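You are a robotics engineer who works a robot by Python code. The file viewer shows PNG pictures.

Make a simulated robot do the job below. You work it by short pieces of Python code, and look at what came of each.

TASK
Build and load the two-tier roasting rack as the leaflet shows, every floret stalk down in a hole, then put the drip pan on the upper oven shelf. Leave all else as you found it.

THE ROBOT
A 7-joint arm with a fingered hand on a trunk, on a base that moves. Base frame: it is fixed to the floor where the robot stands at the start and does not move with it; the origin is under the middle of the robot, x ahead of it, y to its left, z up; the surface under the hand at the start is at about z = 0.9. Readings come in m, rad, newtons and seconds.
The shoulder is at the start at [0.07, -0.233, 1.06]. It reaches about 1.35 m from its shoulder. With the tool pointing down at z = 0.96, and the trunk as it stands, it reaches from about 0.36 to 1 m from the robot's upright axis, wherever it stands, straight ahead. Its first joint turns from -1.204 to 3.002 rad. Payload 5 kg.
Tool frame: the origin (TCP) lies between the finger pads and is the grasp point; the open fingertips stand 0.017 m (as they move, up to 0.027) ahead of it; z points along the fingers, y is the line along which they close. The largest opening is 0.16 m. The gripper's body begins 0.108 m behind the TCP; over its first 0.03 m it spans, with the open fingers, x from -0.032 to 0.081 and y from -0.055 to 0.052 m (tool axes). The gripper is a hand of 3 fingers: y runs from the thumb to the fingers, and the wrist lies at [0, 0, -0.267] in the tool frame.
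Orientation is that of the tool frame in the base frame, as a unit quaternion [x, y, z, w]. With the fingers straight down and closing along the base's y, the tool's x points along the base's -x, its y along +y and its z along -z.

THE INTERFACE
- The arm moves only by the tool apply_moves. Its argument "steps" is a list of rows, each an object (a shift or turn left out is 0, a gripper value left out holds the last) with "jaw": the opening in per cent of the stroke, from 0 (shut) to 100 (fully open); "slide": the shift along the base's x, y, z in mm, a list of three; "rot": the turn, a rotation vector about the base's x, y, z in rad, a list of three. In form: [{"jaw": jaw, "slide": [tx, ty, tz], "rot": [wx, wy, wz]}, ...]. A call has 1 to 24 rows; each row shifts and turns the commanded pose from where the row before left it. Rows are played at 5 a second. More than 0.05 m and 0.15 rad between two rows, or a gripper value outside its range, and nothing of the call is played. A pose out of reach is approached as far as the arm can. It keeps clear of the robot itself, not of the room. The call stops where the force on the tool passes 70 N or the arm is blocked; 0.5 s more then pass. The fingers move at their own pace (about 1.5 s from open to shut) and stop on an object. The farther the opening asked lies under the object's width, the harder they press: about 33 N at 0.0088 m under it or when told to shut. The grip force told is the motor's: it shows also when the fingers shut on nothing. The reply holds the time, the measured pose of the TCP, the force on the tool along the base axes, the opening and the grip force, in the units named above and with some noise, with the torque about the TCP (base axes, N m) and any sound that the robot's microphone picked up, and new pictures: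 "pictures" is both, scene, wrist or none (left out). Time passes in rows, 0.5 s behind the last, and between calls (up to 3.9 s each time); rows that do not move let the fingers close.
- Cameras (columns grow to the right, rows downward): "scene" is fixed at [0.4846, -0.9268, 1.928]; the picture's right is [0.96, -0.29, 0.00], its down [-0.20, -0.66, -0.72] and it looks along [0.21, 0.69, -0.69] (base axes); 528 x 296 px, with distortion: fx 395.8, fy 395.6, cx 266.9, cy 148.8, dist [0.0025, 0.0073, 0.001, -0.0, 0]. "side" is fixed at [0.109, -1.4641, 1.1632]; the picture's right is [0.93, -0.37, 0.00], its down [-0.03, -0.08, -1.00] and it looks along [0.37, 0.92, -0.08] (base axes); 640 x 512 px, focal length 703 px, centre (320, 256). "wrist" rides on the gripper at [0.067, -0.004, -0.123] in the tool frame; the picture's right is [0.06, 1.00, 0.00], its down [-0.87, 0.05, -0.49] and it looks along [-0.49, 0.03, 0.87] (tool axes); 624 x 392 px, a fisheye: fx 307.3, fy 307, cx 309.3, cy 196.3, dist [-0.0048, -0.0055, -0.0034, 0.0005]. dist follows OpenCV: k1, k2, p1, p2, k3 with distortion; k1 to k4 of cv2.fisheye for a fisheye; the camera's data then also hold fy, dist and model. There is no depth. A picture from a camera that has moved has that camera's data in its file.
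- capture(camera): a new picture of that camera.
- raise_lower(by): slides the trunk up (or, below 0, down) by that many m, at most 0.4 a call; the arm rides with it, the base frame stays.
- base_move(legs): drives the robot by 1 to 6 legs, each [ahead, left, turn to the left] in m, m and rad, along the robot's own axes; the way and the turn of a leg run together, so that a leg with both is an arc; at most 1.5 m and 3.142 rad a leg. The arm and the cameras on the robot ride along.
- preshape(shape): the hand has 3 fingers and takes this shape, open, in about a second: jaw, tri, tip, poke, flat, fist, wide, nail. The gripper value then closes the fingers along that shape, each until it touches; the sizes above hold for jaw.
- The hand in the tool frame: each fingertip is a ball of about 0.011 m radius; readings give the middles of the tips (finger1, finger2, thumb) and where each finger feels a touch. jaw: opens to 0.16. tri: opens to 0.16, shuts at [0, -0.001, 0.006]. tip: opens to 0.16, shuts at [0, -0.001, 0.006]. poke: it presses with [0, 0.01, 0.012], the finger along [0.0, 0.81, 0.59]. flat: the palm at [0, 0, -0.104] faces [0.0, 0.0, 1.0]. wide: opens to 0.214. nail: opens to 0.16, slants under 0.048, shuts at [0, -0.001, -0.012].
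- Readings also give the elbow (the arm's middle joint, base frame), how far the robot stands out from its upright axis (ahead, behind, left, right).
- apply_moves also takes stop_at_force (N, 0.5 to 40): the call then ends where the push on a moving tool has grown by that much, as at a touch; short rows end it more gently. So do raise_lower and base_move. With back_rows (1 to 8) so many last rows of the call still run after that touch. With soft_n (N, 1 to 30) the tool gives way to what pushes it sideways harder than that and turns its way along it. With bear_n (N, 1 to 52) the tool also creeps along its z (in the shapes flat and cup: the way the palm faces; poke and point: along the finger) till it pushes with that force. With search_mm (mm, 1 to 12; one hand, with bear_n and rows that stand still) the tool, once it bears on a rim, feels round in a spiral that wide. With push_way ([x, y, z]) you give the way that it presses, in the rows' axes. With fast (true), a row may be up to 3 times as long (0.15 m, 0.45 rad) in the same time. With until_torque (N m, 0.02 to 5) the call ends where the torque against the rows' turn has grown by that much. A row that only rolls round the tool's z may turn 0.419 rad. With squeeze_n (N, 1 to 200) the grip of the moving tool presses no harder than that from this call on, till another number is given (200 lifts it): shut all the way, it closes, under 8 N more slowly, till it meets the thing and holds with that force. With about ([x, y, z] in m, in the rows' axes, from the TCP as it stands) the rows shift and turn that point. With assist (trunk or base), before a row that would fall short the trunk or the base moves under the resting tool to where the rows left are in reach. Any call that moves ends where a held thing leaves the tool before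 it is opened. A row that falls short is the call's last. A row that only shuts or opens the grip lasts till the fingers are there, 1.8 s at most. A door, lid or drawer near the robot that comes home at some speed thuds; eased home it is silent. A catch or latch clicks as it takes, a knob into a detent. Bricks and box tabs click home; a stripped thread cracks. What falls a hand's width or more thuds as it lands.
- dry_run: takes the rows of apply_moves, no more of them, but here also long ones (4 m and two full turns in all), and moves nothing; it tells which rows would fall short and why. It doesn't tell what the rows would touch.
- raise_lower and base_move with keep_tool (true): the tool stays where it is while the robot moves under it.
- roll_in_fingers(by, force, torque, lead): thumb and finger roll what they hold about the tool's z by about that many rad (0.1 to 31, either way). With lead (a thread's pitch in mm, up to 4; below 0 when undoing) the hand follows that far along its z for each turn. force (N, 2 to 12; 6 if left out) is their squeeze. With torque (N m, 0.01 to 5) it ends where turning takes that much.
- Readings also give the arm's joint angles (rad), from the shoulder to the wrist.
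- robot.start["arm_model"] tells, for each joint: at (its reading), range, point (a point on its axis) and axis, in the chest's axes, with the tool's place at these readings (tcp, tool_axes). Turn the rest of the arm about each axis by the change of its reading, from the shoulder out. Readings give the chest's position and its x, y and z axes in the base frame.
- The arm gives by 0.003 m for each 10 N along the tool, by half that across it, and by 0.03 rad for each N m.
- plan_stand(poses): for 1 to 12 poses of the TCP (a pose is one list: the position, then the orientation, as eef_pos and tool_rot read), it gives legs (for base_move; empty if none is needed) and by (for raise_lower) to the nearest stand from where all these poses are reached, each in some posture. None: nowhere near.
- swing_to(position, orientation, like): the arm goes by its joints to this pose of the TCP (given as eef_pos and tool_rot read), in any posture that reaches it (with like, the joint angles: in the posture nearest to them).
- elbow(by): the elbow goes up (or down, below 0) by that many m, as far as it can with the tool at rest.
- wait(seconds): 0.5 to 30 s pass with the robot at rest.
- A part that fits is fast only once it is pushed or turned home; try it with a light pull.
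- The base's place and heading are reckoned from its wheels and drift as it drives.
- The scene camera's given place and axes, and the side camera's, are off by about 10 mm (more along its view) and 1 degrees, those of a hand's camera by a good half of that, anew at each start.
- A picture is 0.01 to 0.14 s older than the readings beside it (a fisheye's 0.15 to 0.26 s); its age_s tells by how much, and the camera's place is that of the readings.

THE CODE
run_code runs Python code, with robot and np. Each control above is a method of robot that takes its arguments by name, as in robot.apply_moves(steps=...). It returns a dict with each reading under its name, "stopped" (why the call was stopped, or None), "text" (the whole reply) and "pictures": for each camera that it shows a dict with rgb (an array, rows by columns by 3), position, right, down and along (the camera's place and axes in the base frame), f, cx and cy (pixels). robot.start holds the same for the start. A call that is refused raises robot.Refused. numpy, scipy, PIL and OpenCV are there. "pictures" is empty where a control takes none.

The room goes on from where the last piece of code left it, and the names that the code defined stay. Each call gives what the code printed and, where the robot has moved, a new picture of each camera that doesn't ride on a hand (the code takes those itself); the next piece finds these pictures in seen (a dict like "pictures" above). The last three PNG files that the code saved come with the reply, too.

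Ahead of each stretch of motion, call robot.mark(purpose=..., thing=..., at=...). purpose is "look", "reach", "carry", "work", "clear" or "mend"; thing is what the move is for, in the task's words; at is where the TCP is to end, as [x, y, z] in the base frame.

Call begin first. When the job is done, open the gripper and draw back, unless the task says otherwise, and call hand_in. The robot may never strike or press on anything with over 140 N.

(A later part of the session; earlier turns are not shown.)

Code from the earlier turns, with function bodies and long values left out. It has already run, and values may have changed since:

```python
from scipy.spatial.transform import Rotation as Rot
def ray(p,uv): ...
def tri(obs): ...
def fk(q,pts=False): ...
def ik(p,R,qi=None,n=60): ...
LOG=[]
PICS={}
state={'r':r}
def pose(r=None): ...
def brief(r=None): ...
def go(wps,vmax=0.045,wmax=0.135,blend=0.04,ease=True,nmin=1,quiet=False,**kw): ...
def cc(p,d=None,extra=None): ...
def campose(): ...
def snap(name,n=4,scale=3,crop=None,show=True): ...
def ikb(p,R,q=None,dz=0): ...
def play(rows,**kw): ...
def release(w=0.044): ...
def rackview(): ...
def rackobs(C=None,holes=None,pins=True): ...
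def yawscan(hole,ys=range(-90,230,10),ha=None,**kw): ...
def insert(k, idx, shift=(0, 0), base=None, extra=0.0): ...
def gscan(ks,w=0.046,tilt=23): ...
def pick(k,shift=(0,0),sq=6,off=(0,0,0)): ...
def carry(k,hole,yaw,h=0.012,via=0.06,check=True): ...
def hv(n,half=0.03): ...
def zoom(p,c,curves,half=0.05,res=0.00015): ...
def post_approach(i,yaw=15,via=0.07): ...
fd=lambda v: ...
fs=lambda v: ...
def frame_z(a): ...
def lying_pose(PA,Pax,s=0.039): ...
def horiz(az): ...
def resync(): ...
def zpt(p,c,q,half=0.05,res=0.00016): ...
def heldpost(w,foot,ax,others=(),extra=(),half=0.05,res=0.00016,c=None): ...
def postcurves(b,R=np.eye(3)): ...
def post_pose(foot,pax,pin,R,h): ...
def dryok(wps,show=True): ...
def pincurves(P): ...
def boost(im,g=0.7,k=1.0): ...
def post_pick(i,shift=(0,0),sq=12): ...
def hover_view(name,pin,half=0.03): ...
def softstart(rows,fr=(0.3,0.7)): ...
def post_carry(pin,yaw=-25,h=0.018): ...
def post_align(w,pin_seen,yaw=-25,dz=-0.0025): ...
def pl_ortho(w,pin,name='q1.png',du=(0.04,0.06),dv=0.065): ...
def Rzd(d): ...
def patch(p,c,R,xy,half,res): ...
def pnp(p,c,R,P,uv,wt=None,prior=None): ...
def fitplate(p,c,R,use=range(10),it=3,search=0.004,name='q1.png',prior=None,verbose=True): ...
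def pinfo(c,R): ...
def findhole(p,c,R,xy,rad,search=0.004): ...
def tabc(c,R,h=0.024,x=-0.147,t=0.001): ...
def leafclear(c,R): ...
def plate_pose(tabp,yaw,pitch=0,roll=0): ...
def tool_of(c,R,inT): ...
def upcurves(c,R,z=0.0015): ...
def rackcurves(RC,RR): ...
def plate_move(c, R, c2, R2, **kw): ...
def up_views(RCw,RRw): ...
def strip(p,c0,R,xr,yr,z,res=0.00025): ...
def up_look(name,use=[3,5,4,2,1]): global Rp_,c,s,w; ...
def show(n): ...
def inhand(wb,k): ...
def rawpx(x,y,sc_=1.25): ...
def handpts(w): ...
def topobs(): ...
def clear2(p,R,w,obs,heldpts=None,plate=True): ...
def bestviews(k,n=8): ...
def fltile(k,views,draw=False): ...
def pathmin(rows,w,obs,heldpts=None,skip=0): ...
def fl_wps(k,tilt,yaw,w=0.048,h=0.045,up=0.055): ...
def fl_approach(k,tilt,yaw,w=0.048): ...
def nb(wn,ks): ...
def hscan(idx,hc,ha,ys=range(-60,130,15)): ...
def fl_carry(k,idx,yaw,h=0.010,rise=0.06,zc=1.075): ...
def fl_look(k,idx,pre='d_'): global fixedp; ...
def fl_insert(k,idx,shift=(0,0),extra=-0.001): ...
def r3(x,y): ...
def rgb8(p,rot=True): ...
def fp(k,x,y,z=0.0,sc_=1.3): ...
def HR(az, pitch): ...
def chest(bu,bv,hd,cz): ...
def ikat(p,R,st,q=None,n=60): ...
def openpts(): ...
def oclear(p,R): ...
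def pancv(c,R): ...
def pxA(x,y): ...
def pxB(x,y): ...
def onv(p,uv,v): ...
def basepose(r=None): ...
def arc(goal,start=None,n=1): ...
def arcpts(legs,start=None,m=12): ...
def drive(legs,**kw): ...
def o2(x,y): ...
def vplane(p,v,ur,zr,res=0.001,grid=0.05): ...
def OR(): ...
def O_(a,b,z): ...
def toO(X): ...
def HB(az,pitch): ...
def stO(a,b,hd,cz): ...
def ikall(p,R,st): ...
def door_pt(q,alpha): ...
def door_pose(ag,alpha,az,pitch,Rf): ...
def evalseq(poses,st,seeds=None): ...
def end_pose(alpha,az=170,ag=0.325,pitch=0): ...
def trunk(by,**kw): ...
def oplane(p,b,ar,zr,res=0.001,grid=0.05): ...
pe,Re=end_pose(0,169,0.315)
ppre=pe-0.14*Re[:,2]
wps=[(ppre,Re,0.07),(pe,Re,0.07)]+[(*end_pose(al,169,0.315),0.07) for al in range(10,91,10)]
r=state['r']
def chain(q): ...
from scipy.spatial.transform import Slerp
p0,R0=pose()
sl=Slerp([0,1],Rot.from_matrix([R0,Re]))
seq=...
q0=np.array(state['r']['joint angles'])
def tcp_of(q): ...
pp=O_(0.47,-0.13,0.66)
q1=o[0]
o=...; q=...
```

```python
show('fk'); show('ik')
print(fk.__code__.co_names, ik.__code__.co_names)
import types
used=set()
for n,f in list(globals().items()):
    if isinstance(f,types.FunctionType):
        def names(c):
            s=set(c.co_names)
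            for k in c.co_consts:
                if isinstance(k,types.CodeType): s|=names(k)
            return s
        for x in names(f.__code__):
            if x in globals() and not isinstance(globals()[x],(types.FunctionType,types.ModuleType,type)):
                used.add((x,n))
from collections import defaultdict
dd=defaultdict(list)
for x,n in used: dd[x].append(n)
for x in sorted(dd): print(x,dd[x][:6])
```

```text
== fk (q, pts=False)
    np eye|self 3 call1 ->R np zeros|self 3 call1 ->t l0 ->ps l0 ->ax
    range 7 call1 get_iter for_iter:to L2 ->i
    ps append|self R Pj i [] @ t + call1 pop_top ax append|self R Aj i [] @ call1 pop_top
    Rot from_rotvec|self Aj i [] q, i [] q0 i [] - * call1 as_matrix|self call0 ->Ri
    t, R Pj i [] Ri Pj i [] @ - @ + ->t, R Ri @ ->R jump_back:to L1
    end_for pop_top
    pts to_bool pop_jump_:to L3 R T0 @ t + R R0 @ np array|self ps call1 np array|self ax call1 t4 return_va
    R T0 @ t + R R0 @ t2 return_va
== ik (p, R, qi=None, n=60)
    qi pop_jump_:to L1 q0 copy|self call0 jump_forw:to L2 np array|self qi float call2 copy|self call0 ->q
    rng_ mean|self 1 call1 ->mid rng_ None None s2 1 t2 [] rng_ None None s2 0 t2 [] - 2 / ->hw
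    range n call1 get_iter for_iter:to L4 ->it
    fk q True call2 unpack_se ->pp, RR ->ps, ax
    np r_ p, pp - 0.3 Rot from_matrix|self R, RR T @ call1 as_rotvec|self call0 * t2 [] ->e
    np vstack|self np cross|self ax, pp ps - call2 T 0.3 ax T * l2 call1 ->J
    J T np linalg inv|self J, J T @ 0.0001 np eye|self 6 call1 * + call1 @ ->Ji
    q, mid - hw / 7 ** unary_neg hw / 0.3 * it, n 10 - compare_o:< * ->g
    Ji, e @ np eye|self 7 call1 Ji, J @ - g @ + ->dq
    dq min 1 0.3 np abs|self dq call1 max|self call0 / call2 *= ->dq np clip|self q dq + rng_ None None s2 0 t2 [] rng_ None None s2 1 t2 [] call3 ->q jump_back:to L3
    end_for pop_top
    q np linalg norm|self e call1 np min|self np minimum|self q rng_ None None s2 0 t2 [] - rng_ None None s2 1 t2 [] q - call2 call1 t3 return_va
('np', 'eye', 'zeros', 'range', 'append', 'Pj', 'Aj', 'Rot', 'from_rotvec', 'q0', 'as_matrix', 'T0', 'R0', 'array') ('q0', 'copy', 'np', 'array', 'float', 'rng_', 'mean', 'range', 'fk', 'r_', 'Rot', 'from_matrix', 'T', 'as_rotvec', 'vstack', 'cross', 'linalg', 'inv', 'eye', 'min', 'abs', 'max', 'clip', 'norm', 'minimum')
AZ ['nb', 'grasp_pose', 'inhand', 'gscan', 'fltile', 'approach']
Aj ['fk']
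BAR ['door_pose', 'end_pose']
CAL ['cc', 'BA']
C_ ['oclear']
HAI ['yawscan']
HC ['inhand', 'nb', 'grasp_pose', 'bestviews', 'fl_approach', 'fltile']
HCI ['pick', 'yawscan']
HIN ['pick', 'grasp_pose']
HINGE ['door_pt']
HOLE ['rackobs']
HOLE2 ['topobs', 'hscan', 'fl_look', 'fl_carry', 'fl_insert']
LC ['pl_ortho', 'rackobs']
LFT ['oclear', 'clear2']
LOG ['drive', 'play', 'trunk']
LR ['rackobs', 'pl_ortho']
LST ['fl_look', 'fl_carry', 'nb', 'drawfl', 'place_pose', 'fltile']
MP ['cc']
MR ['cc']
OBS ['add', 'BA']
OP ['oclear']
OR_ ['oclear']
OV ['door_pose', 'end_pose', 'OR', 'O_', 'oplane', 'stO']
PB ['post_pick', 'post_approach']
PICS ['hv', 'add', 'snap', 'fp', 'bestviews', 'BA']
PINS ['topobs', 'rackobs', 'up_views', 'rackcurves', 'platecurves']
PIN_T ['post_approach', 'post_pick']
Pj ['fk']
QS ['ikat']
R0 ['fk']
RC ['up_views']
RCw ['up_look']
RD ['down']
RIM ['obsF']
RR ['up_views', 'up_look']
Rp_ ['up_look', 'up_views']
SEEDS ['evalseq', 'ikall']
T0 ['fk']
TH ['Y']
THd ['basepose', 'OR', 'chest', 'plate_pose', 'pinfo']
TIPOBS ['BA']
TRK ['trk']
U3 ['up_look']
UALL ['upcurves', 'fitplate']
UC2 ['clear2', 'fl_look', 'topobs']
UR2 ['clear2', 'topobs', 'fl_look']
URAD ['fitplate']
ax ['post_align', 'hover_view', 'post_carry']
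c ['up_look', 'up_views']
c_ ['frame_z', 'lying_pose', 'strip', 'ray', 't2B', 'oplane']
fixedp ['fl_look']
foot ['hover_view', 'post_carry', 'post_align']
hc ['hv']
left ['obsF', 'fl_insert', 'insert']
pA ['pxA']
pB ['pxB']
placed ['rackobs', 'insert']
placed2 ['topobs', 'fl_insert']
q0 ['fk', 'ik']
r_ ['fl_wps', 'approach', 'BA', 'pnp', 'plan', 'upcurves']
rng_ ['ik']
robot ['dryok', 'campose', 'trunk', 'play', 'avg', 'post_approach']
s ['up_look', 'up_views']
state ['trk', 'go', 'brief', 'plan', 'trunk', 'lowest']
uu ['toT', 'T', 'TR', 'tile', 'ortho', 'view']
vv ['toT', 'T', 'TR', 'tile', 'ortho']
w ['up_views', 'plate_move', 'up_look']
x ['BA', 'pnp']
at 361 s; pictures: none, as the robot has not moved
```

```python
AM=robot.start['arm_model']
q0=np.array(AM['at']); R0=np.array(AM['tool_axes']).T
qn_=np.array(state['r']['joint angles'])
print(tcp_of(qn_), pose())
def test1():
    ppp=O_(0.47,-0.13,0.66)
    for seed in ([0,0.5,0,1.95,0.1,-0.1,0.85],[0.3,0.5,-0.3,1.95,0.1,-0.1,0.85],[0,0.9,-0.3,1.95,0.1,-0.1,0.85]):
        o=ikb(ppp,Re,np.array(seed)); print(o[0].round(2),o[1:],chain(o[0])[3].round(2))
    qa=o[0]
    for t in np.linspace(0,1,11):
        q=qn_+(qa-qn_)*t; ch=chain(q); p,R=tcp_of(q)
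        print(round(t,1),'tcp',toO(p).round(2),'elb',ch[3].round(2),'wr',ch[6].round(2))
    q=qa
    for p,R in [(ppre,Re),(pe,Re)]+[end_pose(al,169,0.315) for al in range(10,91,10)]:
        o=ikb(p,R,q); q=o[0]; ch=chain(q)
        print(toO(p).round(2),q.round(2),round(o[1],4),round(o[2],2),'elb',ch[3].round(2),'wr',ch[6].round(2))
    print('plain')
    pa,Ra=pose(); q=qn_
    sl=Slerp([0,1],Rot.from_matrix([Ra,Re]))
    seq=[(pa+(ppre-pa)*t,sl(t).as_matrix()) for t in np.linspace(0.1,1,10)]+[(ppre+(pe-ppre)*t,Re) for t in (0.5,1)]+[end_pose(al,169,0.315) for al in range(10,91,10)]
    for p,R in seq:
        o=ikb(p,R,q); q=o[0]; ch=chain(q)
        print(toO(p).round(2),q.round(2),round(o[1],4),round(o[2],2),'elb',ch[3].round(2),'wr',ch[6].round(2))
test1()
```

```text
(array([-0.972,  0.573,  0.765]), array([[ 0.839, -0.175, -0.515],
       [-0.145, -0.985,  0.099],
       [-0.525, -0.008, -0.851]])) (array([-0.976,  0.577,  0.762]), array([[ 0.841, -0.173, -0.512],
       [-0.145, -0.985,  0.095],
       [-0.52 , -0.005, -0.854]]))
[-0.1   0.72 -0.11  1.99 -0.11 -0.1   0.71] (np.float64(6.486938934886757e-16), np.float64(0.5231157116405476)) [ 1.23 -0.31  0.62]
[-0.07  0.83 -0.24  1.99  0.03 -0.09  0.77] (np.float64(2.785201706774429e-16), np.float64(0.522680908584285)) [ 1.24 -0.26  0.66]
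[-0.04  0.9  -0.33  1.99  0.11 -0.1   0.81] (np.float64(6.41907500892152e-16), np.float64(0.5231379618017968)) [ 1.25 -0.24  0.69]
0.0 tcp [ 0.54 -0.39  0.77] elb [ 0.8  -0.27  1.43] wr [ 0.63 -0.45  0.95]
0.1 tcp [ 0.5  -0.53  0.71] elb [ 0.76 -0.21  1.32] wr [ 0.6  -0.52  0.9 ]
0.2 tcp [ 0.47 -0.65  0.71] elb [ 0.73 -0.16  1.21] wr [ 0.57 -0.58  0.88]
0.3 tcp [ 0.44 -0.74  0.74] elb [ 0.74 -0.14  1.09] wr [ 0.54 -0.62  0.88]
0.4 tcp [ 0.4  -0.77  0.78] elb [ 0.76 -0.12  0.97] wr [ 0.51 -0.62  0.88]
0.5 tcp [ 0.35 -0.74  0.82] elb [ 0.82 -0.12  0.87] wr [ 0.49 -0.59  0.88]
0.6 tcp [ 0.31 -0.66  0.84] elb [ 0.89 -0.14  0.79] wr [ 0.48 -0.53  0.86]
0.7 tcp [ 0.3  -0.54  0.82] elb [ 0.97 -0.16  0.72] wr [ 0.48 -0.44  0.82]
0.8 tcp [ 0.32 -0.4   0.77] elb [ 1.06 -0.18  0.68] wr [ 0.52 -0.35  0.76]
0.9 tcp [ 0.37 -0.26  0.71] elb [ 1.16 -0.21  0.67] wr [ 0.59 -0.26  0.71]
1.0 tcp [ 0.47 -0.13  0.66] elb [ 1.25 -0.24  0.69] wr [ 0.68 -0.17  0.66]
[ 0.46 -0.07  0.65] [ 0.03  0.91 -0.33  1.86  0.06 -0.02  0.86] 0.0 0.65 elb [ 1.23 -0.22  0.69] wr [ 0.67 -0.11  0.65]
[ 0.32 -0.04  0.65] [ 0.32  0.74 -0.45  1.64 -0.04 -0.04  0.79] 0.0 0.87 elb [ 1.09 -0.22  0.65] wr [ 0.53 -0.08  0.65]
[ 0.32 -0.12  0.63] [ 0.27  0.71 -0.52  1.73  0.09 -0.07  0.56] 0.0 0.79 elb [ 1.1  -0.24  0.63] wr [ 0.53 -0.16  0.63]
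[ 0.32 -0.19  0.6 ] [ 0.22  0.66 -0.61  1.76  0.21 -0.06  0.31] 0.0 0.75 elb [ 1.1  -0.27  0.61] wr [ 0.53 -0.23  0.59]
[ 0.32 -0.26  0.56] [ 0.19  0.61 -0.7   1.74  0.31 -0.    0.06] 0.0 0.77 elb [ 1.09 -0.3   0.58] wr [ 0.53 -0.29  0.54]
[ 0.32 -0.31  0.5 ] [ 0.16  0.55 -0.78  1.67  0.4   0.1  -0.16] 0.0 0.84 elb [ 1.09 -0.33  0.56] wr [ 0.53 -0.35  0.47]
[ 0.32 -0.36  0.44] [ 0.16  0.48 -0.86  1.55  0.47  0.22 -0.34] 0.0 0.89 elb [ 1.07 -0.36  0.55] wr [ 0.53 -0.39  0.41]
[ 0.32 -0.4   0.36] [ 0.17  0.41 -0.93  1.38  0.53  0.37 -0.49] 0.0 0.81 elb [ 1.04 -0.39  0.53] wr [ 0.53 -0.42  0.33]
[ 0.32 -0.42  0.29] [ 0.19  0.32 -0.98  1.14  0.59  0.53 -0.6 ] 0.0 0.72 elb [ 1.01 -0.42  0.52] wr [ 0.53 -0.43  0.25]
[ 0.32 -0.43  0.21] [ 0.24  0.19 -0.98  0.79  0.64  0.76 -0.67] 0.0 0.59 elb [ 0.94 -0.47  0.51] wr [ 0.53 -0.43  0.17]
[ 0.32 -0.42  0.13] [ 0.4  -0.04 -0.56  0.14 -0.    1.26 -1.39] 0.001 0.1 elb [ 0.8  -0.51  0.54] wr [ 0.53 -0.42  0.09]
plain
[ 0.53 -0.35  0.75] [ 2.02  0.81 -2.1   2.49 -1.12 -0.56  1.65] 0.0 0.03 elb [ 0.92 -0.09  1.21] wr [ 0.64 -0.4   0.92]
[ 0.52 -0.32  0.74] [ 1.79  1.03 -1.89  2.45 -1.03 -0.63  1.45] 0.0 0.06 elb [ 1.02 -0.05  1.1 ] wr [ 0.65 -0.35  0.9 ]
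[ 0.51 -0.29  0.73] [ 1.56  1.19 -1.72  2.4  -0.81 -0.65  1.23] 0.0 0.11 elb [ 1.1  -0.05  1.04] wr [ 0.66 -0.31  0.88]
[ 0.51 -0.26  0.72] [ 1.36  1.29 -1.62  2.35 -0.54 -0.6   1.05] 0.0 0.16 elb [ 1.16 -0.07  1.  ] wr [ 0.67 -0.28  0.85]
[ 0.5  -0.22  0.71] [ 1.2   1.34 -1.56  2.29 -0.27 -0.52  0.94] 0.0 0.23 elb [ 1.19 -0.08  0.99] wr [ 0.68 -0.24  0.82]
[ 0.49 -0.19  0.7 ] [ 1.07  1.35 -1.52  2.21 -0.04 -0.43  0.9 ] 0.0 0.3 elb [ 1.21 -0.08  0.97] wr [ 0.68 -0.21  0.79]
[ 0.48 -0.16  0.68] [ 0.95  1.34 -1.49  2.13  0.15 -0.33  0.91] 0.0 0.38 elb [ 1.21 -0.09  0.95] wr [ 0.68 -0.18  0.75]
[ 0.47 -0.13  0.67] [ 0.86  1.31 -1.46  2.04  0.33 -0.24  0.96] 0.0 0.47 elb [ 1.2  -0.09  0.93] wr [ 0.68 -0.15  0.72]
[ 0.47 -0.1   0.66] [ 0.77  1.26 -1.42  1.95  0.48 -0.16  1.03] 0.0 0.56 elb [ 1.19 -0.09  0.9 ] wr [ 0.67 -0.13  0.69]
[ 0.46 -0.07  0.65] [ 0.7   1.2  -1.38  1.85  0.61 -0.09  1.13] 0.0 0.67 elb [ 1.18 -0.1   0.87] wr [ 0.67 -0.11  0.65]
[ 0.39 -0.05  0.65] [ 0.74  1.1  -1.34  1.74  0.52 -0.1   1.14] 0.0 0.77 elb [ 1.12 -0.1   0.84] wr [ 0.6  -0.09  0.65]
[ 0.32 -0.04  0.65] [ 0.79  0.99 -1.3   1.63  0.45 -0.1   1.15] 0.0 0.89 elb [ 1.07 -0.1   0.82] wr [ 0.53 -0.08  0.65]
[ 0.32 -0.12  0.63] [ 0.73  0.95 -1.33  1.71  0.56 -0.16  0.88] 0.0 0.81 elb [ 1.06 -0.11  0.79] wr [ 0.53 -0.16  0.63]
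[ 0.32 -0.19  0.6 ] [ 0.67  0.88 -1.36  1.74  0.67 -0.17  0.59] 0.0 0.78 elb [ 1.05 -0.14  0.75] wr [ 0.53 -0.23  0.59]
[ 0.32 -0.26  0.56] [ 0.59  0.79 -1.38  1.71  0.76 -0.13  0.33] 0.0 0.7 elb [ 1.03 -0.17  0.7 ] wr [ 0.53 -0.29  0.54]
[ 0.32 -0.31  0.5 ] [ 0.51  0.7  -1.38  1.64  0.82 -0.04  0.09] 0.0 0.65 elb [ 1.02 -0.21  0.65] wr [ 0.53 -0.35  0.47]
[ 0.32 -0.36  0.44] [ 0.43  0.59 -1.36  1.51  0.85  0.08 -0.11] 0.0 0.62 elb [ 1.01 -0.26  0.61] wr [ 0.53 -0.39  0.41]
[ 0.32 -0.4   0.36] [ 0.36  0.48 -1.33  1.33  0.86  0.23 -0.26] 0.0 0.61 elb [ 0.99 -0.32  0.57] wr [ 0.53 -0.42  0.33]
[ 0.32 -0.42  0.29] [ 0.32  0.36 -1.28  1.08  0.87  0.41 -0.38] 0.0 0.6 elb [ 0.97 -0.38  0.54] wr [ 0.53 -0.43  0.25]
[ 0.32 -0.43  0.21] [ 0.3   0.18 -1.17  0.71  0.87  0.67 -0.47] 0.0 0.58 elb [ 0.92 -0.46  0.52] wr [ 0.53 -0.43  0.17]
[ 0.32 -0.42  0.13] [ 0.4  -0.04 -0.56  0.14 -0.    1.26 -1.39] 0.001 0.1 elb [ 0.8  -0.51  0.54] wr [ 0.53 -0.42  0.09]
at 361 s; pictures: none, as the robot has not moved
```

```python
def elbow_circle(p,R):
    ch=chain(qn_); S=ch[1]; 
    W=toO(p-0.267*R[:,2])
    Wc=toO(pose()[0]-0.267*pose()[1][:,2])
    L1=np.linalg.norm(ch[3]-S); L2=np.linalg.norm(ch[3]-Wc)
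    d=np.linalg.norm(W-S); n=(W-S)/d
    x=(L1**2-L2**2+d*d)/(2*d); rr=np.sqrt(max(L1**2-x*x,0))
    e1=np.cross(n,[0,0,1]); e1/=np.linalg.norm(e1); e2=np.cross(e1,n)
    th=np.linspace(0,2*np.pi,361)
    E=S+x*n+rr*(np.outer(np.cos(th),e1)+np.outer(np.sin(th),e2))
    dist=np.hypot(0.02-E[:,1],np.maximum(E[:,2]-0.92,0))
    i=dist.argmin()
    return dist[i],E[i]
def test2(pmid):
    pa,Ra=pose(); q=qn_
    sl=Slerp([0,1],Rot.from_matrix([Ra,Re]))
    seq=[(pa+(pmid-pa)*t,sl(t).as_matrix()) for t in np.linspace(0.1,1,10)]+[(pmid+(pe-pmid)*t,Re) for t in (0.33,0.66,1)]+[end_pose(al,169,0.315) for al in range(10,81,10)]
    for p,R in seq:
        o=ikb(p,R,q); q=o[0]; ch=chain(q)
        d,E=elbow_circle(p,R)
        print(toO(p).round(2),q.round(2),round(o[1],4),round(o[2],2),'elb',ch[3].round(2),'worst',round(d,3),E.round(2))
test2(O_(0.32,-0.22,0.655))
```

```text
[ 0.52 -0.36  0.75] [ 2.03  0.75 -2.11  2.48 -1.11 -0.56  1.71] 0.0 0.04 elb [ 0.89 -0.1   1.22] worst 0.084 [ 1.   -0.06  0.94]
[ 0.49 -0.35  0.74] [ 1.82  0.91 -1.93  2.44 -1.05 -0.65  1.57] 0.0 0.08 elb [ 0.95 -0.06  1.13] worst 0.083 [ 1.03 -0.06  0.94]
[ 0.47 -0.33  0.73] [ 1.6   1.03 -1.75  2.39 -0.89 -0.72  1.4 ] 0.0 0.12 elb [ 1.01 -0.05  1.05] worst 0.083 [ 1.05 -0.06  0.94]
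[ 0.45 -0.32  0.72] [ 1.39  1.1  -1.63  2.35 -0.63 -0.74  1.2 ] 0.0 0.17 elb [ 1.06 -0.05  0.99] worst 0.084 [ 1.07 -0.06  0.93]
[ 0.43 -0.3   0.71] [ 1.22  1.14 -1.54  2.29 -0.35 -0.71  1.04] 0.0 0.22 elb [ 1.09 -0.06  0.95] worst 0.084 [ 1.07 -0.06  0.94]
[ 0.41 -0.28  0.7 ] [ 1.07  1.14 -1.49  2.23 -0.09 -0.66  0.93] 0.0 0.28 elb [ 1.1  -0.07  0.92] worst 0.084 [ 1.06 -0.06  0.94]
[ 0.39 -0.27  0.69] [ 0.95  1.11 -1.45  2.16  0.13 -0.59  0.87] 0.0 0.35 elb [ 1.1  -0.08  0.88] worst 0.083 [ 1.05 -0.06  0.94]
[ 0.36 -0.25  0.68] [ 0.85  1.06 -1.41  2.08  0.31 -0.51  0.85] 0.0 0.43 elb [ 1.09 -0.09  0.85] worst 0.083 [ 1.02 -0.06  0.94]
[ 0.34 -0.24  0.67] [ 0.77  0.99 -1.38  1.99  0.46 -0.42  0.87] 0.0 0.52 elb [ 1.07 -0.1   0.81] worst 0.084 [ 0.99 -0.06  0.93]
[ 0.32 -0.22  0.65] [ 0.71  0.92 -1.33  1.89  0.59 -0.34  0.91] 0.0 0.62 elb [ 1.05 -0.12  0.77] worst 0.089 [ 0.95 -0.07  0.93]
[ 0.32 -0.16  0.65] [ 0.72  0.95 -1.3   1.82  0.52 -0.27  1.  ] 0.0 0.7 elb [ 1.06 -0.12  0.79] worst 0.086 [ 0.97 -0.07  0.93]
[ 0.32 -0.1   0.65] [ 0.73  0.98 -1.27  1.73  0.47 -0.18  1.07] 0.0 0.78 elb [ 1.07 -0.11  0.8 ] worst 0.085 [ 0.98 -0.06  0.93]
[ 0.32 -0.04  0.65] [ 0.75  0.99 -1.25  1.63  0.42 -0.09  1.13] 0.0 0.89 elb [ 1.07 -0.11  0.81] worst 0.084 [ 0.99 -0.06  0.93]
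[ 0.32 -0.12  0.63] [ 0.7   0.94 -1.28  1.71  0.54 -0.15  0.86] 0.0 0.8 elb [ 1.06 -0.12  0.78] worst 0.087 [ 0.96 -0.07  0.93]
[ 0.32 -0.19  0.6 ] [ 0.64  0.88 -1.32  1.74  0.65 -0.16  0.58] 0.0 0.77 elb [ 1.05 -0.14  0.74] worst 0.097 [ 0.91 -0.08  0.92]
[ 0.32 -0.26  0.56] [ 0.57  0.79 -1.34  1.72  0.74 -0.12  0.32] 0.0 0.72 elb [ 1.03 -0.17  0.7 ] worst 0.118 [ 0.88 -0.1   0.87]
[ 0.32 -0.31  0.5 ] [ 0.49  0.69 -1.35  1.64  0.81 -0.04  0.08] 0.0 0.66 elb [ 1.02 -0.21  0.65] worst 0.149 [ 0.86 -0.13  0.82]
[ 0.32 -0.36  0.44] [ 0.42  0.59 -1.34  1.51  0.84  0.08 -0.11] 0.0 0.63 elb [ 1.01 -0.26  0.61] worst 0.188 [ 0.84 -0.17  0.76]
[ 0.32 -0.4   0.36] [ 0.36  0.48 -1.32  1.33  0.85  0.23 -0.27] 0.0 0.61 elb [ 0.99 -0.32  0.57] worst 0.236 [ 0.82 -0.22  0.71]
[ 0.32 -0.42  0.29] [ 0.32  0.36 -1.28  1.08  0.86  0.41 -0.38] 0.0 0.6 elb [ 0.97 -0.38  0.54] worst 0.295 [ 0.81 -0.28  0.65]
[ 0.32 -0.43  0.21] [ 0.3   0.18 -1.17  0.71  0.87  0.68 -0.47] 0.0 0.58 elb [ 0.92 -0.46  0.52] worst 0.378 [ 0.8  -0.36  0.6 ]
at 361 s; pictures: none, as the robot has not moved
```

```python
robot.mark(purpose='reach',thing='oven door',at=[float(x) for x in pe])
r=robot.base_move(legs=[[-0.01,0.11,0.0]],keep_tool=True); state['r']=r; LOG.append(r)
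print(r['stopped'], r['text'][:600])
resync()
qn_=np.array(r['joint angles'])
print(chain(qn_).round(2))
pmid=O_(0.325,-0.16,0.655)
print(dryok([(pmid,Re,0.08),(pe,Re,0.07)]+[(*end_pose(al,169,0.315),0.07) for al in range(10,81,10)]))
test2(pmid)
```

```text
None time_s: 364.0
eef_pos: [-0.9755, 0.5764, 0.7603]
tool_rot: [0.959, -0.083, -0.269, -0.026]
wrist_force: [0.1, 0.1, -0.2]
moment: [0.05, 0.02, -0.02]
opening: 0.1595
grip_force: 0.0
shape: jaw
fingertips: [[0.015, 0.0916, 0.0054], [-0.0153, 0.0908, 0.0059], [-0.0001, -0.092, 0.0053]]
joint angles: [2.4, 0.754, -2.56, 2.506, -0.874, -0.461, 1.464]
elbow: [-0.6818, 0.8606, 1.3372]
trunk travel left (down, up): [-0.437, 0.503]
robot x, y, heading: [-0.4158, 0.1953, 2.96]
stands out: [0.649, 0.28, 0.28, 0.705]
chest position: [-0.4193, 0.2006, 1.0456]
chest axes: [[-0.983, 0.1836, -0.0031], [-0.183
[[ 0.93 -0.78  1.05]
 [ 0.98 -0.71  1.05]
 [ 0.97 -0.57  1.14]
 [ 0.92 -0.23  1.34]
 [ 0.67 -0.46  1.09]
 [ 0.66 -0.46  0.99]
 [ 0.63 -0.45  0.94]]
True
[ 0.52 -0.36  0.75] [ 1.95  1.1  -2.01  2.44 -1.1  -0.51  1.31] 0.0 0.08 elb [ 1.02 -0.16  1.14] worst 0.187 [ 1.08 -0.16  0.95]
[ 0.5  -0.34  0.74] [ 1.71  1.22 -1.8   2.38 -0.96 -0.53  1.18] 0.0 0.13 elb [ 1.07 -0.15  1.07] worst 0.192 [ 1.1  -0.17  0.95]
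[ 0.47 -0.31  0.73] [ 1.52  1.29 -1.67  2.32 -0.74 -0.52  1.06] 0.0 0.2 elb [ 1.11 -0.16  1.03] worst 0.195 [ 1.12 -0.17  0.96]
[ 0.45 -0.29  0.72] [ 1.36  1.33 -1.59  2.25 -0.51 -0.48  0.98] 0.0 0.26 elb [ 1.13 -0.17  1.01] worst 0.197 [ 1.13 -0.17  0.96]
[ 0.43 -0.27  0.71] [ 1.22  1.33 -1.54  2.19 -0.29 -0.43  0.93] 0.0 0.33 elb [ 1.14 -0.17  0.99] worst 0.196 [ 1.12 -0.17  0.96]
[ 0.41 -0.25  0.7 ] [ 1.1   1.32 -1.5   2.11 -0.09 -0.36  0.93] 0.0 0.4 elb [ 1.14 -0.17  0.97] worst 0.193 [ 1.11 -0.17  0.97]
[ 0.39 -0.23  0.69] [ 1.    1.28 -1.47  2.03  0.09 -0.3   0.95] 0.0 0.48 elb [ 1.13 -0.18  0.94] worst 0.188 [ 1.09 -0.16  0.96]
[ 0.37 -0.2   0.68] [ 0.91  1.23 -1.43  1.94  0.25 -0.23  1.  ] 0.0 0.57 elb [ 1.11 -0.18  0.91] worst 0.183 [ 1.06 -0.16  0.96]
[ 0.35 -0.18  0.67] [ 0.83  1.16 -1.39  1.85  0.39 -0.18  1.06] 0.0 0.67 elb [ 1.09 -0.18  0.88] worst 0.179 [ 1.02 -0.16  0.95]
[ 0.32 -0.16  0.65] [ 0.76  1.08 -1.35  1.74  0.52 -0.13  1.14] 0.0 0.77 elb [ 1.06 -0.19  0.84] worst 0.178 [ 0.98 -0.16  0.95]
[ 0.32 -0.12  0.65] [ 0.76  1.08 -1.32  1.67  0.48 -0.07  1.18] 0.0 0.84 elb [ 1.06 -0.19  0.84] worst 0.178 [ 0.98 -0.16  0.95]
[ 0.32 -0.08  0.65] [ 0.77  1.07 -1.29  1.59  0.45 -0.    1.21] 0.0 0.92 elb [ 1.06 -0.19  0.84] worst 0.178 [ 0.98 -0.16  0.95]
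[ 0.32 -0.04  0.65] [ 0.78  1.06 -1.27  1.51  0.42  0.06  1.24] 0.0 1.01 elb [ 1.05 -0.19  0.84] worst 0.178 [ 0.97 -0.16  0.95]
[ 0.32 -0.12  0.63] [ 0.72  1.04 -1.3   1.61  0.53 -0.01  0.99] 0.0 0.9 elb [ 1.05 -0.2   0.82] worst 0.179 [ 0.96 -0.16  0.94]
[ 0.32 -0.19  0.6 ] [ 0.66  0.99 -1.33  1.67  0.64 -0.04  0.72] 0.0 0.83 elb [ 1.04 -0.22  0.78] worst 0.182 [ 0.92 -0.16  0.93]
[ 0.32 -0.26  0.56] [ 0.59  0.91 -1.35  1.67  0.73 -0.02  0.46] 0.0 0.74 elb [ 1.03 -0.24  0.74] worst 0.195 [ 0.88 -0.18  0.91]
[ 0.32 -0.31  0.5 ] [ 0.51  0.82 -1.35  1.61  0.8   0.04  0.22] 0.0 0.67 elb [ 1.02 -0.27  0.69] worst 0.219 [ 0.85 -0.2   0.85]
[ 0.32 -0.36  0.44] [ 0.43  0.72 -1.34  1.49  0.84  0.15  0.02] 0.0 0.63 elb [ 1.   -0.32  0.64] worst 0.252 [ 0.83 -0.23  0.79]
[ 0.32 -0.4   0.36] [ 0.37  0.6  -1.31  1.32  0.86  0.29 -0.15] 0.0 0.6 elb [ 0.98 -0.37  0.6 ] worst 0.295 [ 0.81 -0.28  0.73]
[ 0.32 -0.42  0.29] [ 0.32  0.47 -1.25  1.08  0.87  0.47 -0.28] 0.0 0.59 elb [ 0.96 -0.43  0.56] worst 0.353 [ 0.8  -0.33  0.67]
[ 0.32 -0.43  0.21] [ 0.3   0.28 -1.13  0.7   0.88  0.74 -0.37] 0.0 0.59 elb [ 0.9  -0.51  0.53] worst 0.437 [ 0.78 -0.42  0.61]
at 364 s; pictures: scene, side
```

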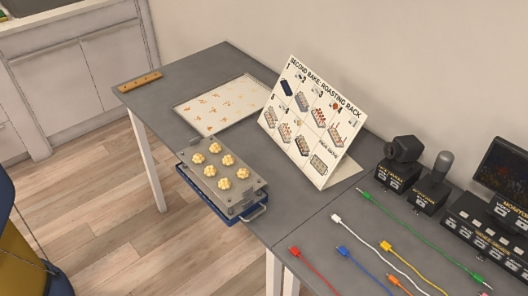

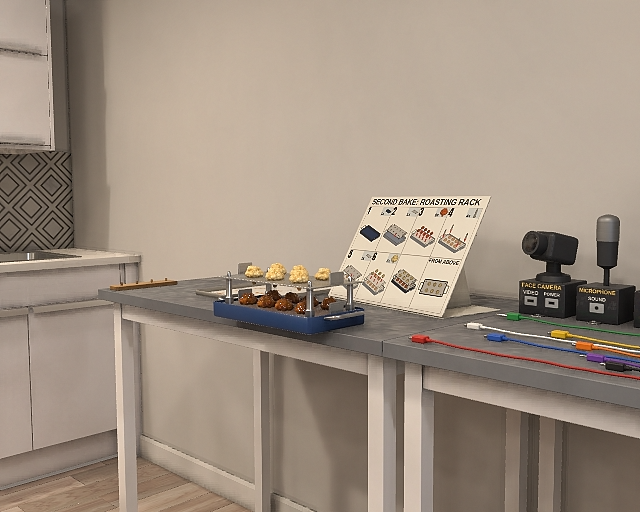

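```python
r=go([(pmid,Re,0.08)],squeeze_n=200)
print(r['joint angles'], toO(np.array(r['elbow'])))
pw=snap('ov3',4,2)
```

```text
t 367.2 uvz [-0.868  1.147  0.655] F [-0.2, -0.2, -0.2] M [0.0, 0.04, -0.05] open 0.0785 grip 0.1 q [1.314, 1.04, -2.14, 1.733, 0.834, -0.243, 1.312] 
    ["joints allow a turn about the tool's z of: [1.745, -4.363]"]
    err mm [ 1.3  0.9 -0.4] deg [-0.19  0.15  0.22] rows 14
[1.314, 1.04, -2.14, 1.733, 0.834, -0.243, 1.312] [ 0.985 -0.154  0.952]
at 367 s; pictures: scene, side, ov3.png
```

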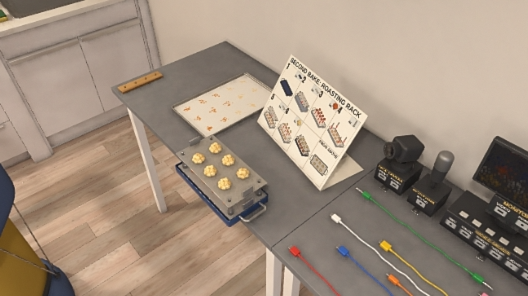

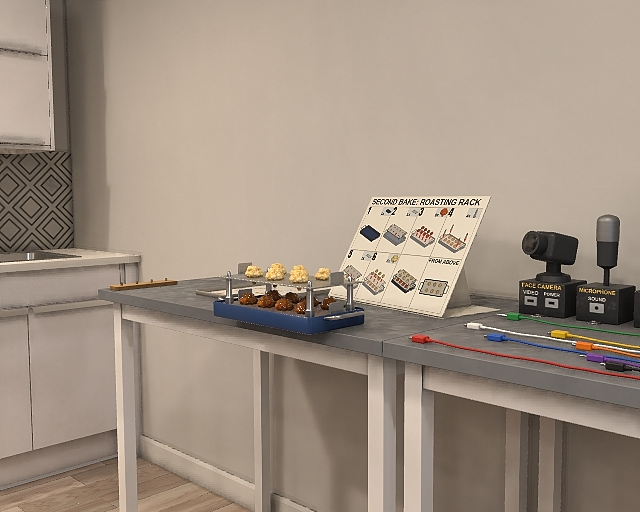

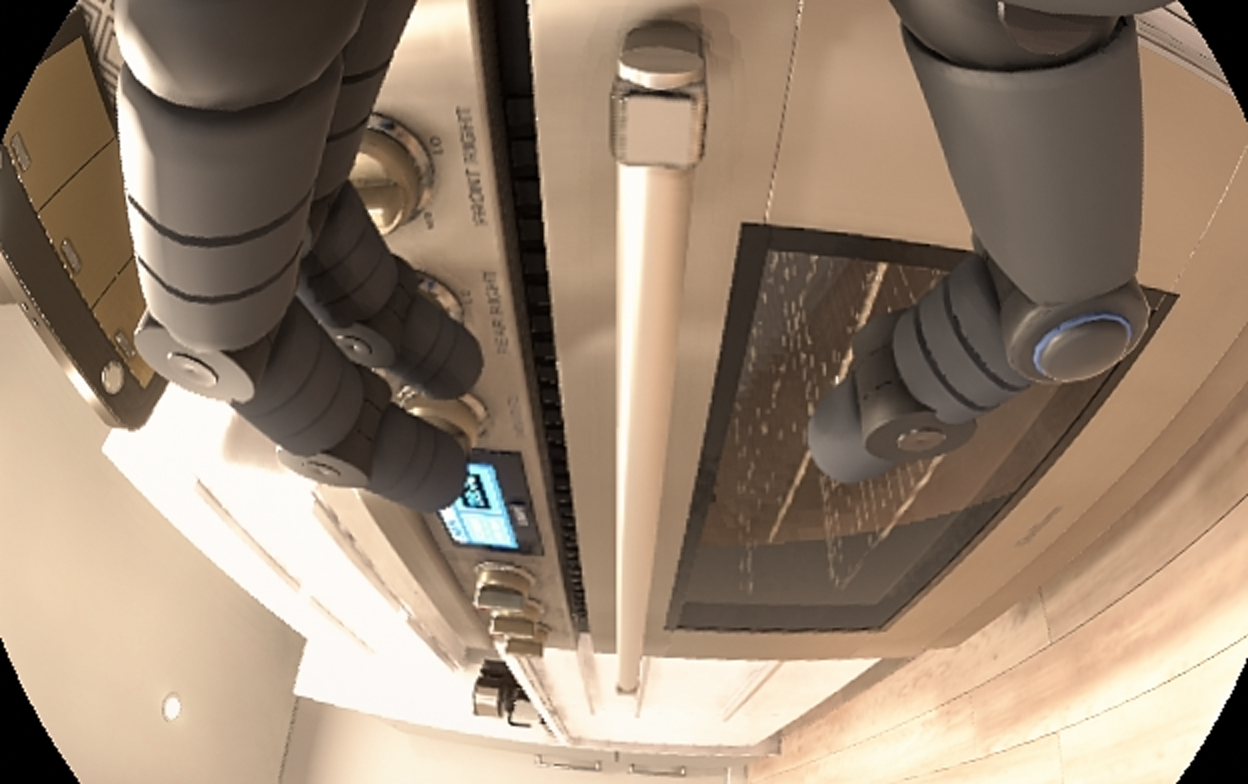

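```python
show('tri'); show('o2')
A2=cc(PICS['ov2']);A3=cc(PICS['ov3'])
from PIL import Image
def crop2(p,x0,y0,x1,y1,s=6):
    im=Image.fromarray(rgb8(p)[::-1,::-1]) if True else None
    return im.resize((624*s,392*s),Image.BICUBIC).crop((x0*s//2,y0*s//2,x1*s//2,y1*s//2))
a_=crop2(A2,820,260,960,380,10); b_=crop2(A3,580,0,740,200,8)
W=Image.new('RGB',(a_.width+b_.width,max(a_.height,b_.height))); W.paste(a_,(0,0)); W.paste(b_,(a_.width,0)); W.save('c.png')
```

```text
== tri (obs)
    np zeros|self (3, 3) call1 ->A np zeros|self 3 call1 ->b
    obs get_iter for_iter:to L2 unpack_se ->p, uv
    ray p, uv call2 0 [] ->d np eye|self 3 call1 np outer|self d, d call2 - ->M, A M += ->A, b M, p 'position' [] @ += ->b jump_back:to L1
    end_for pop_top
    np linalg solve|self A, b call2 ->X, X obs get_iter p uv swap l0 swap get_iter for_iter:to L4 unpack_se ->p, uv np round|self proj p, X call2 0 [] uv - 1 call2 list_appe jump_back:to L3 end_for pop_top swap ->uv ->p t2 return_va
    swap pop_top
    swap ->uv ->p reraise
== o2 (x, y)
    rawpx x, y 2.0 call3 return_va
at 367 s; pictures: c.png
```

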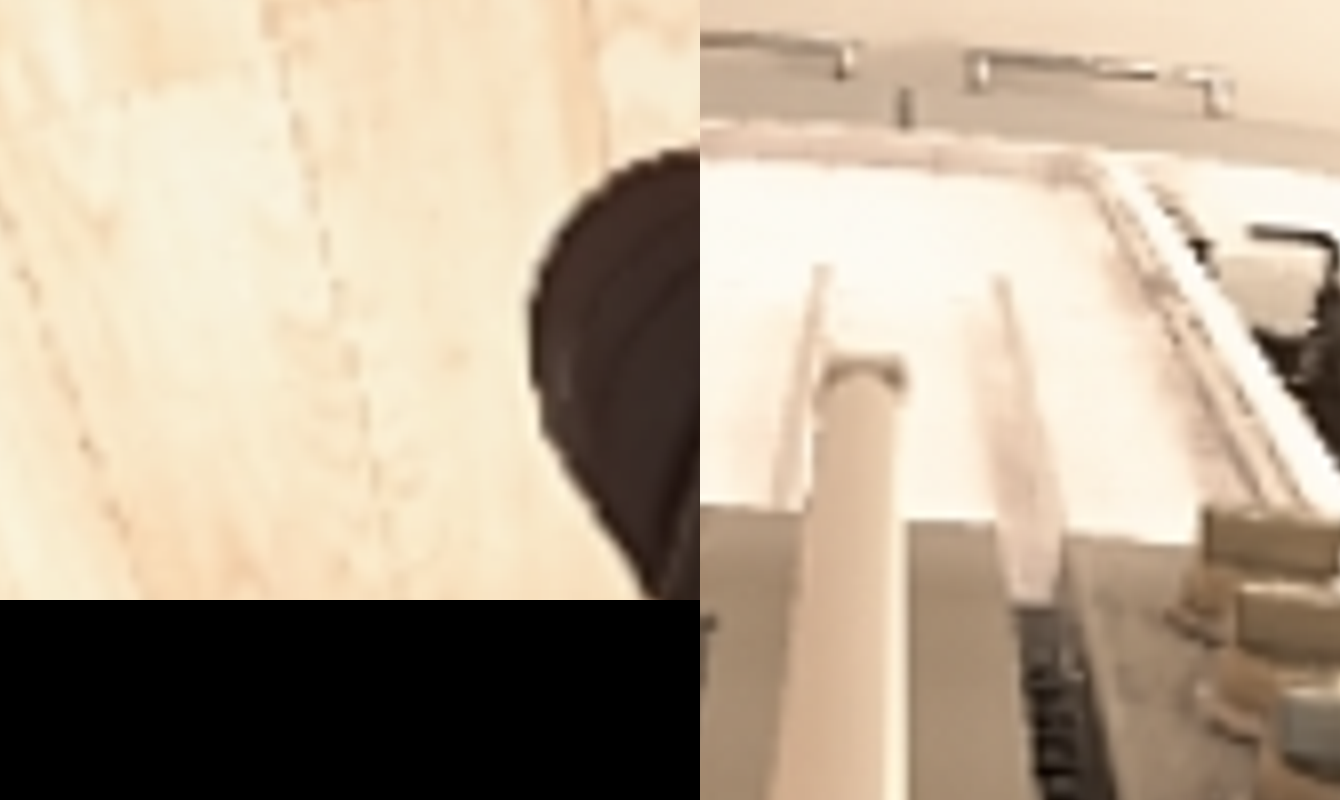

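```python
show('rgb8'); show('rawpx'); show('snap')
def crop2(p,x0,y0,x1,y1,s=6):
    im=Image.fromarray(rgb8(p))
    return im.resize((624*s,392*s),Image.BICUBIC).crop((x0*s//2,y0*s//2,x1*s//2,y1*s//2))
a_=crop2(A2,820,260,960,380,10); b_=crop2(A3,580,0,740,200,8)
W=Image.new('RGB',(a_.width+b_.width,max(a_.height,b_.height))); W.paste(a_,(0,0)); W.paste(b_,(a_.width,0)); W.save('c.png')
```

```text
== rgb8 (p, rot=True)
    np clip|self p 'rgb' [] 0 255 call3 astype|self np uint8 call1 ->im
    np ascontiguousarray|self rot to_bool pop_jump_:to L1 im None None -1 s3 None None -1 s3 t2 [] call1 return_va im call1 return_va
== rawpx (x, y, sc_=1.25)
    np array|self 623 x 0.5 + sc_ / 0.5 - - 391 y 0.5 + sc_ / 0.5 - - l2 call1 return_va
== snap (name, n=4, scale=3, crop=None, show=True)
    avg 'wrist' n call2 ->p pose call0 unpack_se p 'tcp' -> p 'R' -> state 'r' [] 'fingertips' [] p 'tips' -> p PICS name ->
    show to_bool pop_jump_:to L1 save p 'rgb' [] None None -1 s3 None None -1 s3 t2 [] name '.png' + scale, crop call4 pop_top
    cc p call1 return_va
at 367 s; pictures: c.png
```

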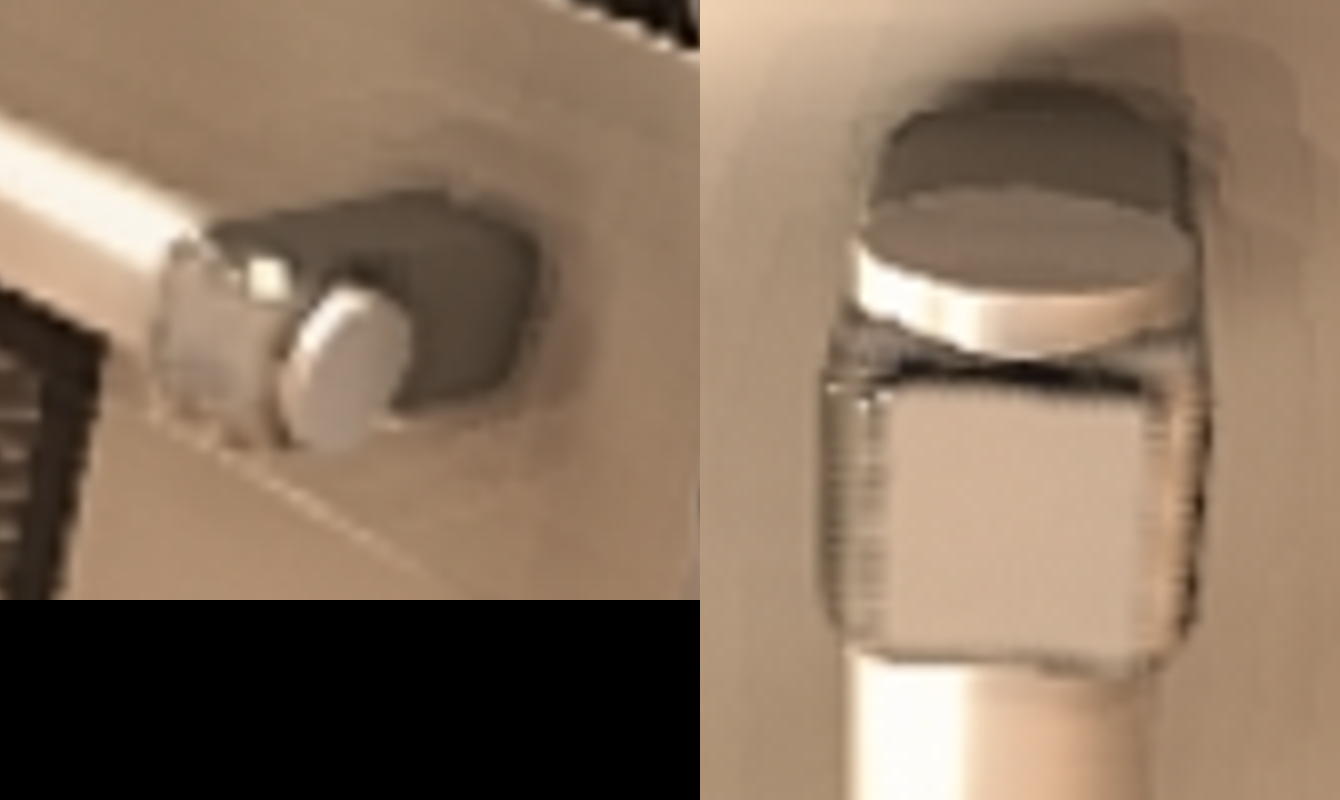

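```python
def TT(n,pairs):
    X,e=tri([(p,o2(*xy)) for p,xy in pairs]); print(n,toO(X).round(4),e); return toO(X)
cap=TT('cap',[(A2,(820+358/5-0.5,260+375/5-0.5)),(A3,(580+(1030-700)/4-0.5,240/4-0.5))])
TT('brface',[(A2,(820+215/5-0.5,260+345/5-0.5)),(A3,(580+(1015-700)/4-0.5,525/4-0.5))])
TT('win TR',[(A2,(841,328)),(A3,(742,224))])
TT('win BR',[(A2,(789,552)),(A3,(1178,294))])
TT('win TL',[(A2,(585,206)),(A3,(666,629))])
TT('win BL',[(A2,(583,357)),(A3,(883,630))])
TT('bar L',[(A2,(531,173)),(A3,(626,690))])
d=np.linalg.norm(O_(*cap)-A3['position']); print(d, 345/8/307*d)
# bar centre rays in ov3
for xy in [(654,180),(652,300),(645,450),(636,600),(628,680)]:
    dd=ray(A3,o2(*xy))[0]; P0=toO(A3['position']); D=toO(A3['position']+dd)-P0
    t=(-0.04-P0[1])/D[1]; print(xy,(P0+t*D).round(4))
print(toO(A3['position']))
```

```text
cap [ 0.367 -0.043  0.655] [array([0., 0.]), array([-0.1,  0.1])]
brface [ 0.348 -0.059  0.655] [array([0.3, 0.2]), array([-0.5,  0.7])]
win TR [0.269 0.008 0.613] [array([0.5, 0.4]), array([-0.6,  1.2])]
win BR [0.257 0.023 0.292] [array([ 0.6, -0.1]), array([0.4, 1. ])]
win TL [-0.295 -0.004  0.617] [array([-0.6,  0.4]), array([-0.5, -0.8])]
win BL [-0.297 -0.004  0.333] [array([-0.6,  1. ]), array([-1.3, -0.8])]
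bar L [-0.409 -0.059  0.662] [array([-0.4,  0.4]), array([-0.4, -0.6])]
0.21134366216466732 0.029687932999515564
(654, 180) [ 0.317 -0.04   0.656]
(652, 300) [ 0.257 -0.04   0.655]
(645, 450) [ 0.143 -0.04   0.655]
(636, 600) [-0.099 -0.04   0.656]
(628, 680) [-0.42  -0.04   0.661]
[ 0.434 -0.244  0.653]
at 367 s; pictures: none, as the robot has not moved
```

```python
TT('knob bottom',[(A2,(897,182)),(A3,(433,167))])
BAR=np.array([-0.044,0.6545]); HINGE=np.array([0.025,0.20])
def epose(al,az=169,ag=0.305):
    p,R=end_pose(al,az,ag); return p-0.002*R[:,1],R
pe,Re=epose(0); print(toO(pe))
```

```text
knob bottom [0.293 0.022 0.767] [array([1.9, 0.9]), array([-1. ,  3.6])]
[ 0.31  -0.045  0.652]
at 367 s; pictures: none, as the robot has not moved
```

```python
robot.mark(purpose='reach',thing='oven door',at=[float(x) for x in pe])
r=go([(pe,Re,0.06)],vmax=0.035)
print(r['joint angles'], toO(np.array(r['elbow'])))
A4=snap('ov4',3,2)
```

```text
t 368.7 uvz [-0.881  1.263  0.651] F [-0.4, 0.3, 0.0] M [0.02, -0.02, -0.01] open 0.0596 grip 0.0 q [1.337, 1.018, -2.129, 1.485, 0.775, -0.094, 1.499] 
    ["joints allow a turn about the tool's z of: [1.571, -4.538]"]
    err mm [-0.1  1.2 -1.1] deg [-0.19  0.15  0.22] rows 5
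[1.337, 1.018, -2.129, 1.485, 0.775, -0.094, 1.499] [ 0.97  -0.154  0.953]
at 369 s; pictures: scene, side, ov4.png
```

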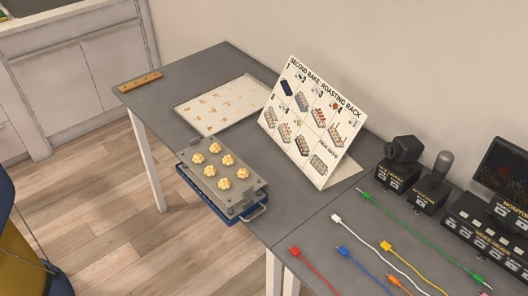

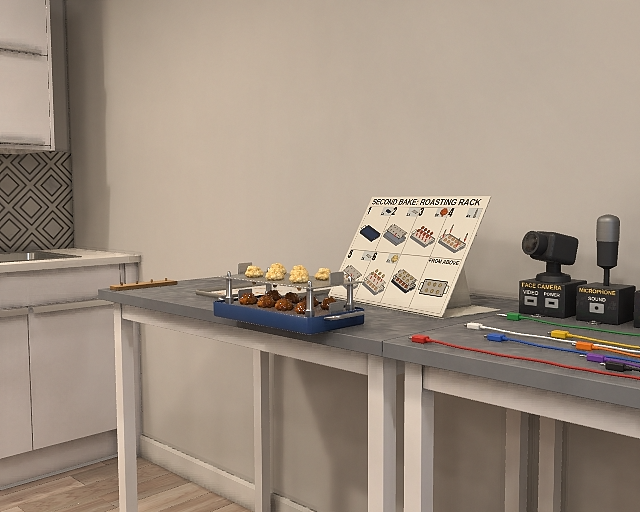

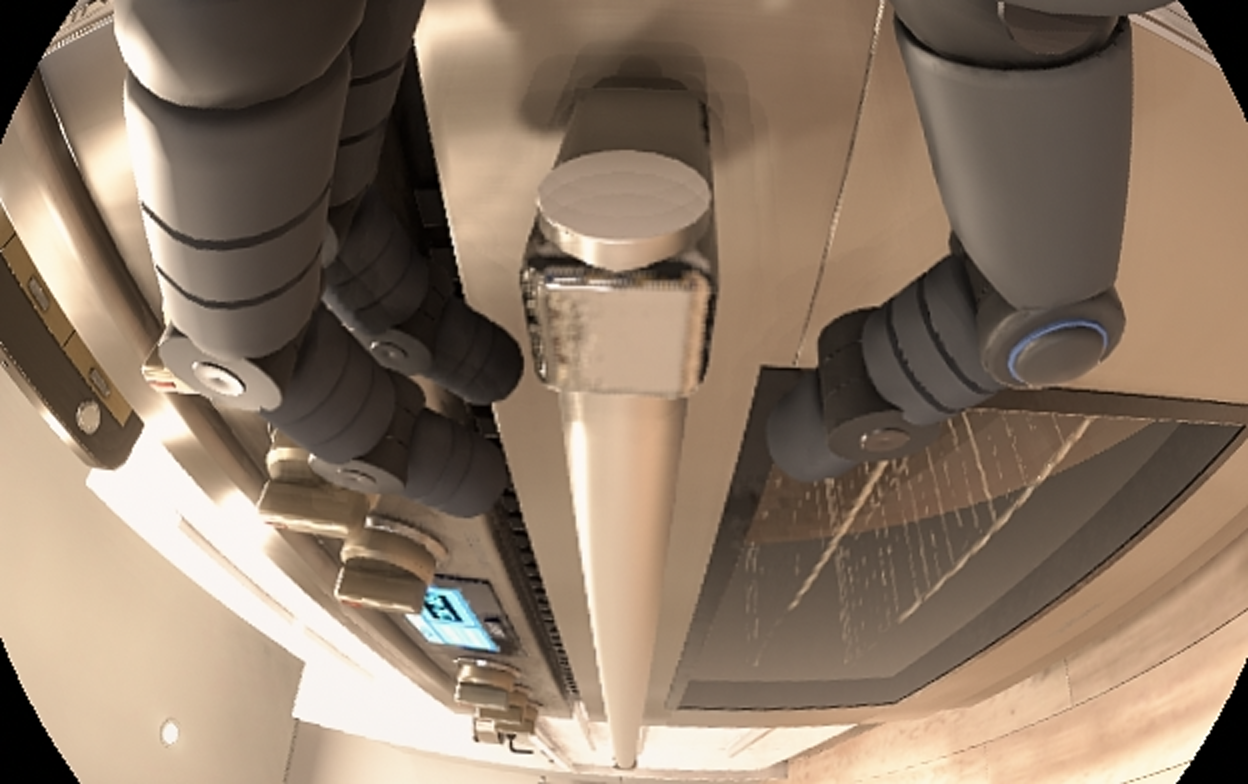

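```python
cap=TT('cap',[(A4,(624,195)),(A3,(580+(1030-700)/4-0.5,240/4-0.5))])
TT('brface',[(A4,(620,338)),(A3,(580+(1015-700)/4-0.5,525/4-0.5))])
TT('win TR',[(A4,(761,366)),(A3,(742,224))])
TT('win BR',[(A4,(1246,408)),(A3,(1178,294))])
pp_,RR_=campose()
for tp in state['r']['fingertips']: print(toO(pp_+RR_@np.array(tp)))
```

```text
cap [ 0.369 -0.049  0.655] [array([-0.7, -0.2]), array([0.3, 0.1])]
brface [ 0.347 -0.058  0.655] [array([-0.3, -0. ]), array([0.1, 0. ])]
win TR [0.262 0.017 0.612] [array([ 0.2, -0. ]), array([-0.1,  0. ])]
win BR [0.237 0.042 0.268] [array([-3.5,  2.8]), array([ 2.9, -2.6])]
[ 0.301 -0.058  0.693]
[ 0.306 -0.028  0.693]
[ 0.305 -0.043  0.609]
at 369 s; pictures: none, as the robot has not moved
```

```python
r=play([{'jaw':0}],squeeze_n=200); state['jaw']=0.0
brief(r); print(r['text'])
```

```text
t 370.8 uvz [-0.882  1.264  0.652] F [-1.8, 1.4, 0.7] M [-0.05, 0.04, 0.04] open 0.0169 grip 33.4 q [1.335, 1.016, -2.129, 1.482, 0.777, -0.094, 1.501] 
    ['mean force: [-0.57, 0.05, 0.38]', 'touch: [[0.0108, 0.0143, 0.0072], [-0.0089, 0.0118, 0.0054], [0.0004, -0.0103, 0.004]]', "joints allow a turn about the tool's z of: [1.571, -4.538]"]
time_s: 370.8
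eef_pos: [-1.3152, 0.8027, 0.6517]
tool_rot: [0.546, -0.447, -0.449, 0.548]
wrist_force: [-1.8, 1.4, 0.7]
mean force: [-0.57, 0.05, 0.38]
moment: [-0.05, 0.04, 0.04]
opening: 0.0169
grip_force: 33.4
shape: jaw
fingertips: [[0.0143, 0.0211, 0.0069], [-0.0153, 0.0168, 0.0059], [-0.0002, -0.0179, 0.0035]]
touch: [[0.0108, 0.0143, 0.0072], [-0.0089, 0.0118, 0.0054], [0.0004, -0.0103, 0.004]]
joint angles: [1.335, 1.016, -2.129, 1.482, 0.777, -0.094, 1.501]
elbow: [-0.6634, 0.9466, 0.9512]
joints allow a turn about the tool's z of: [1.571, -4.538]
trunk travel left (down, up): [-0.437, 0.503]
robot x, y, heading: [-0.4158, 0.1955, 2.96]
stands out: [1.023, 0.28, 0.28, 0.79]
chest position: [-0.4208, 0.2034, 1.0459]
chest axes: [[-0.983, 0.1836, -0.0043], [-0.1836, -0.983, 0.0055], [-0.0032, 0.0062, 1.0]]
at 371 s; pictures: scene, side
```

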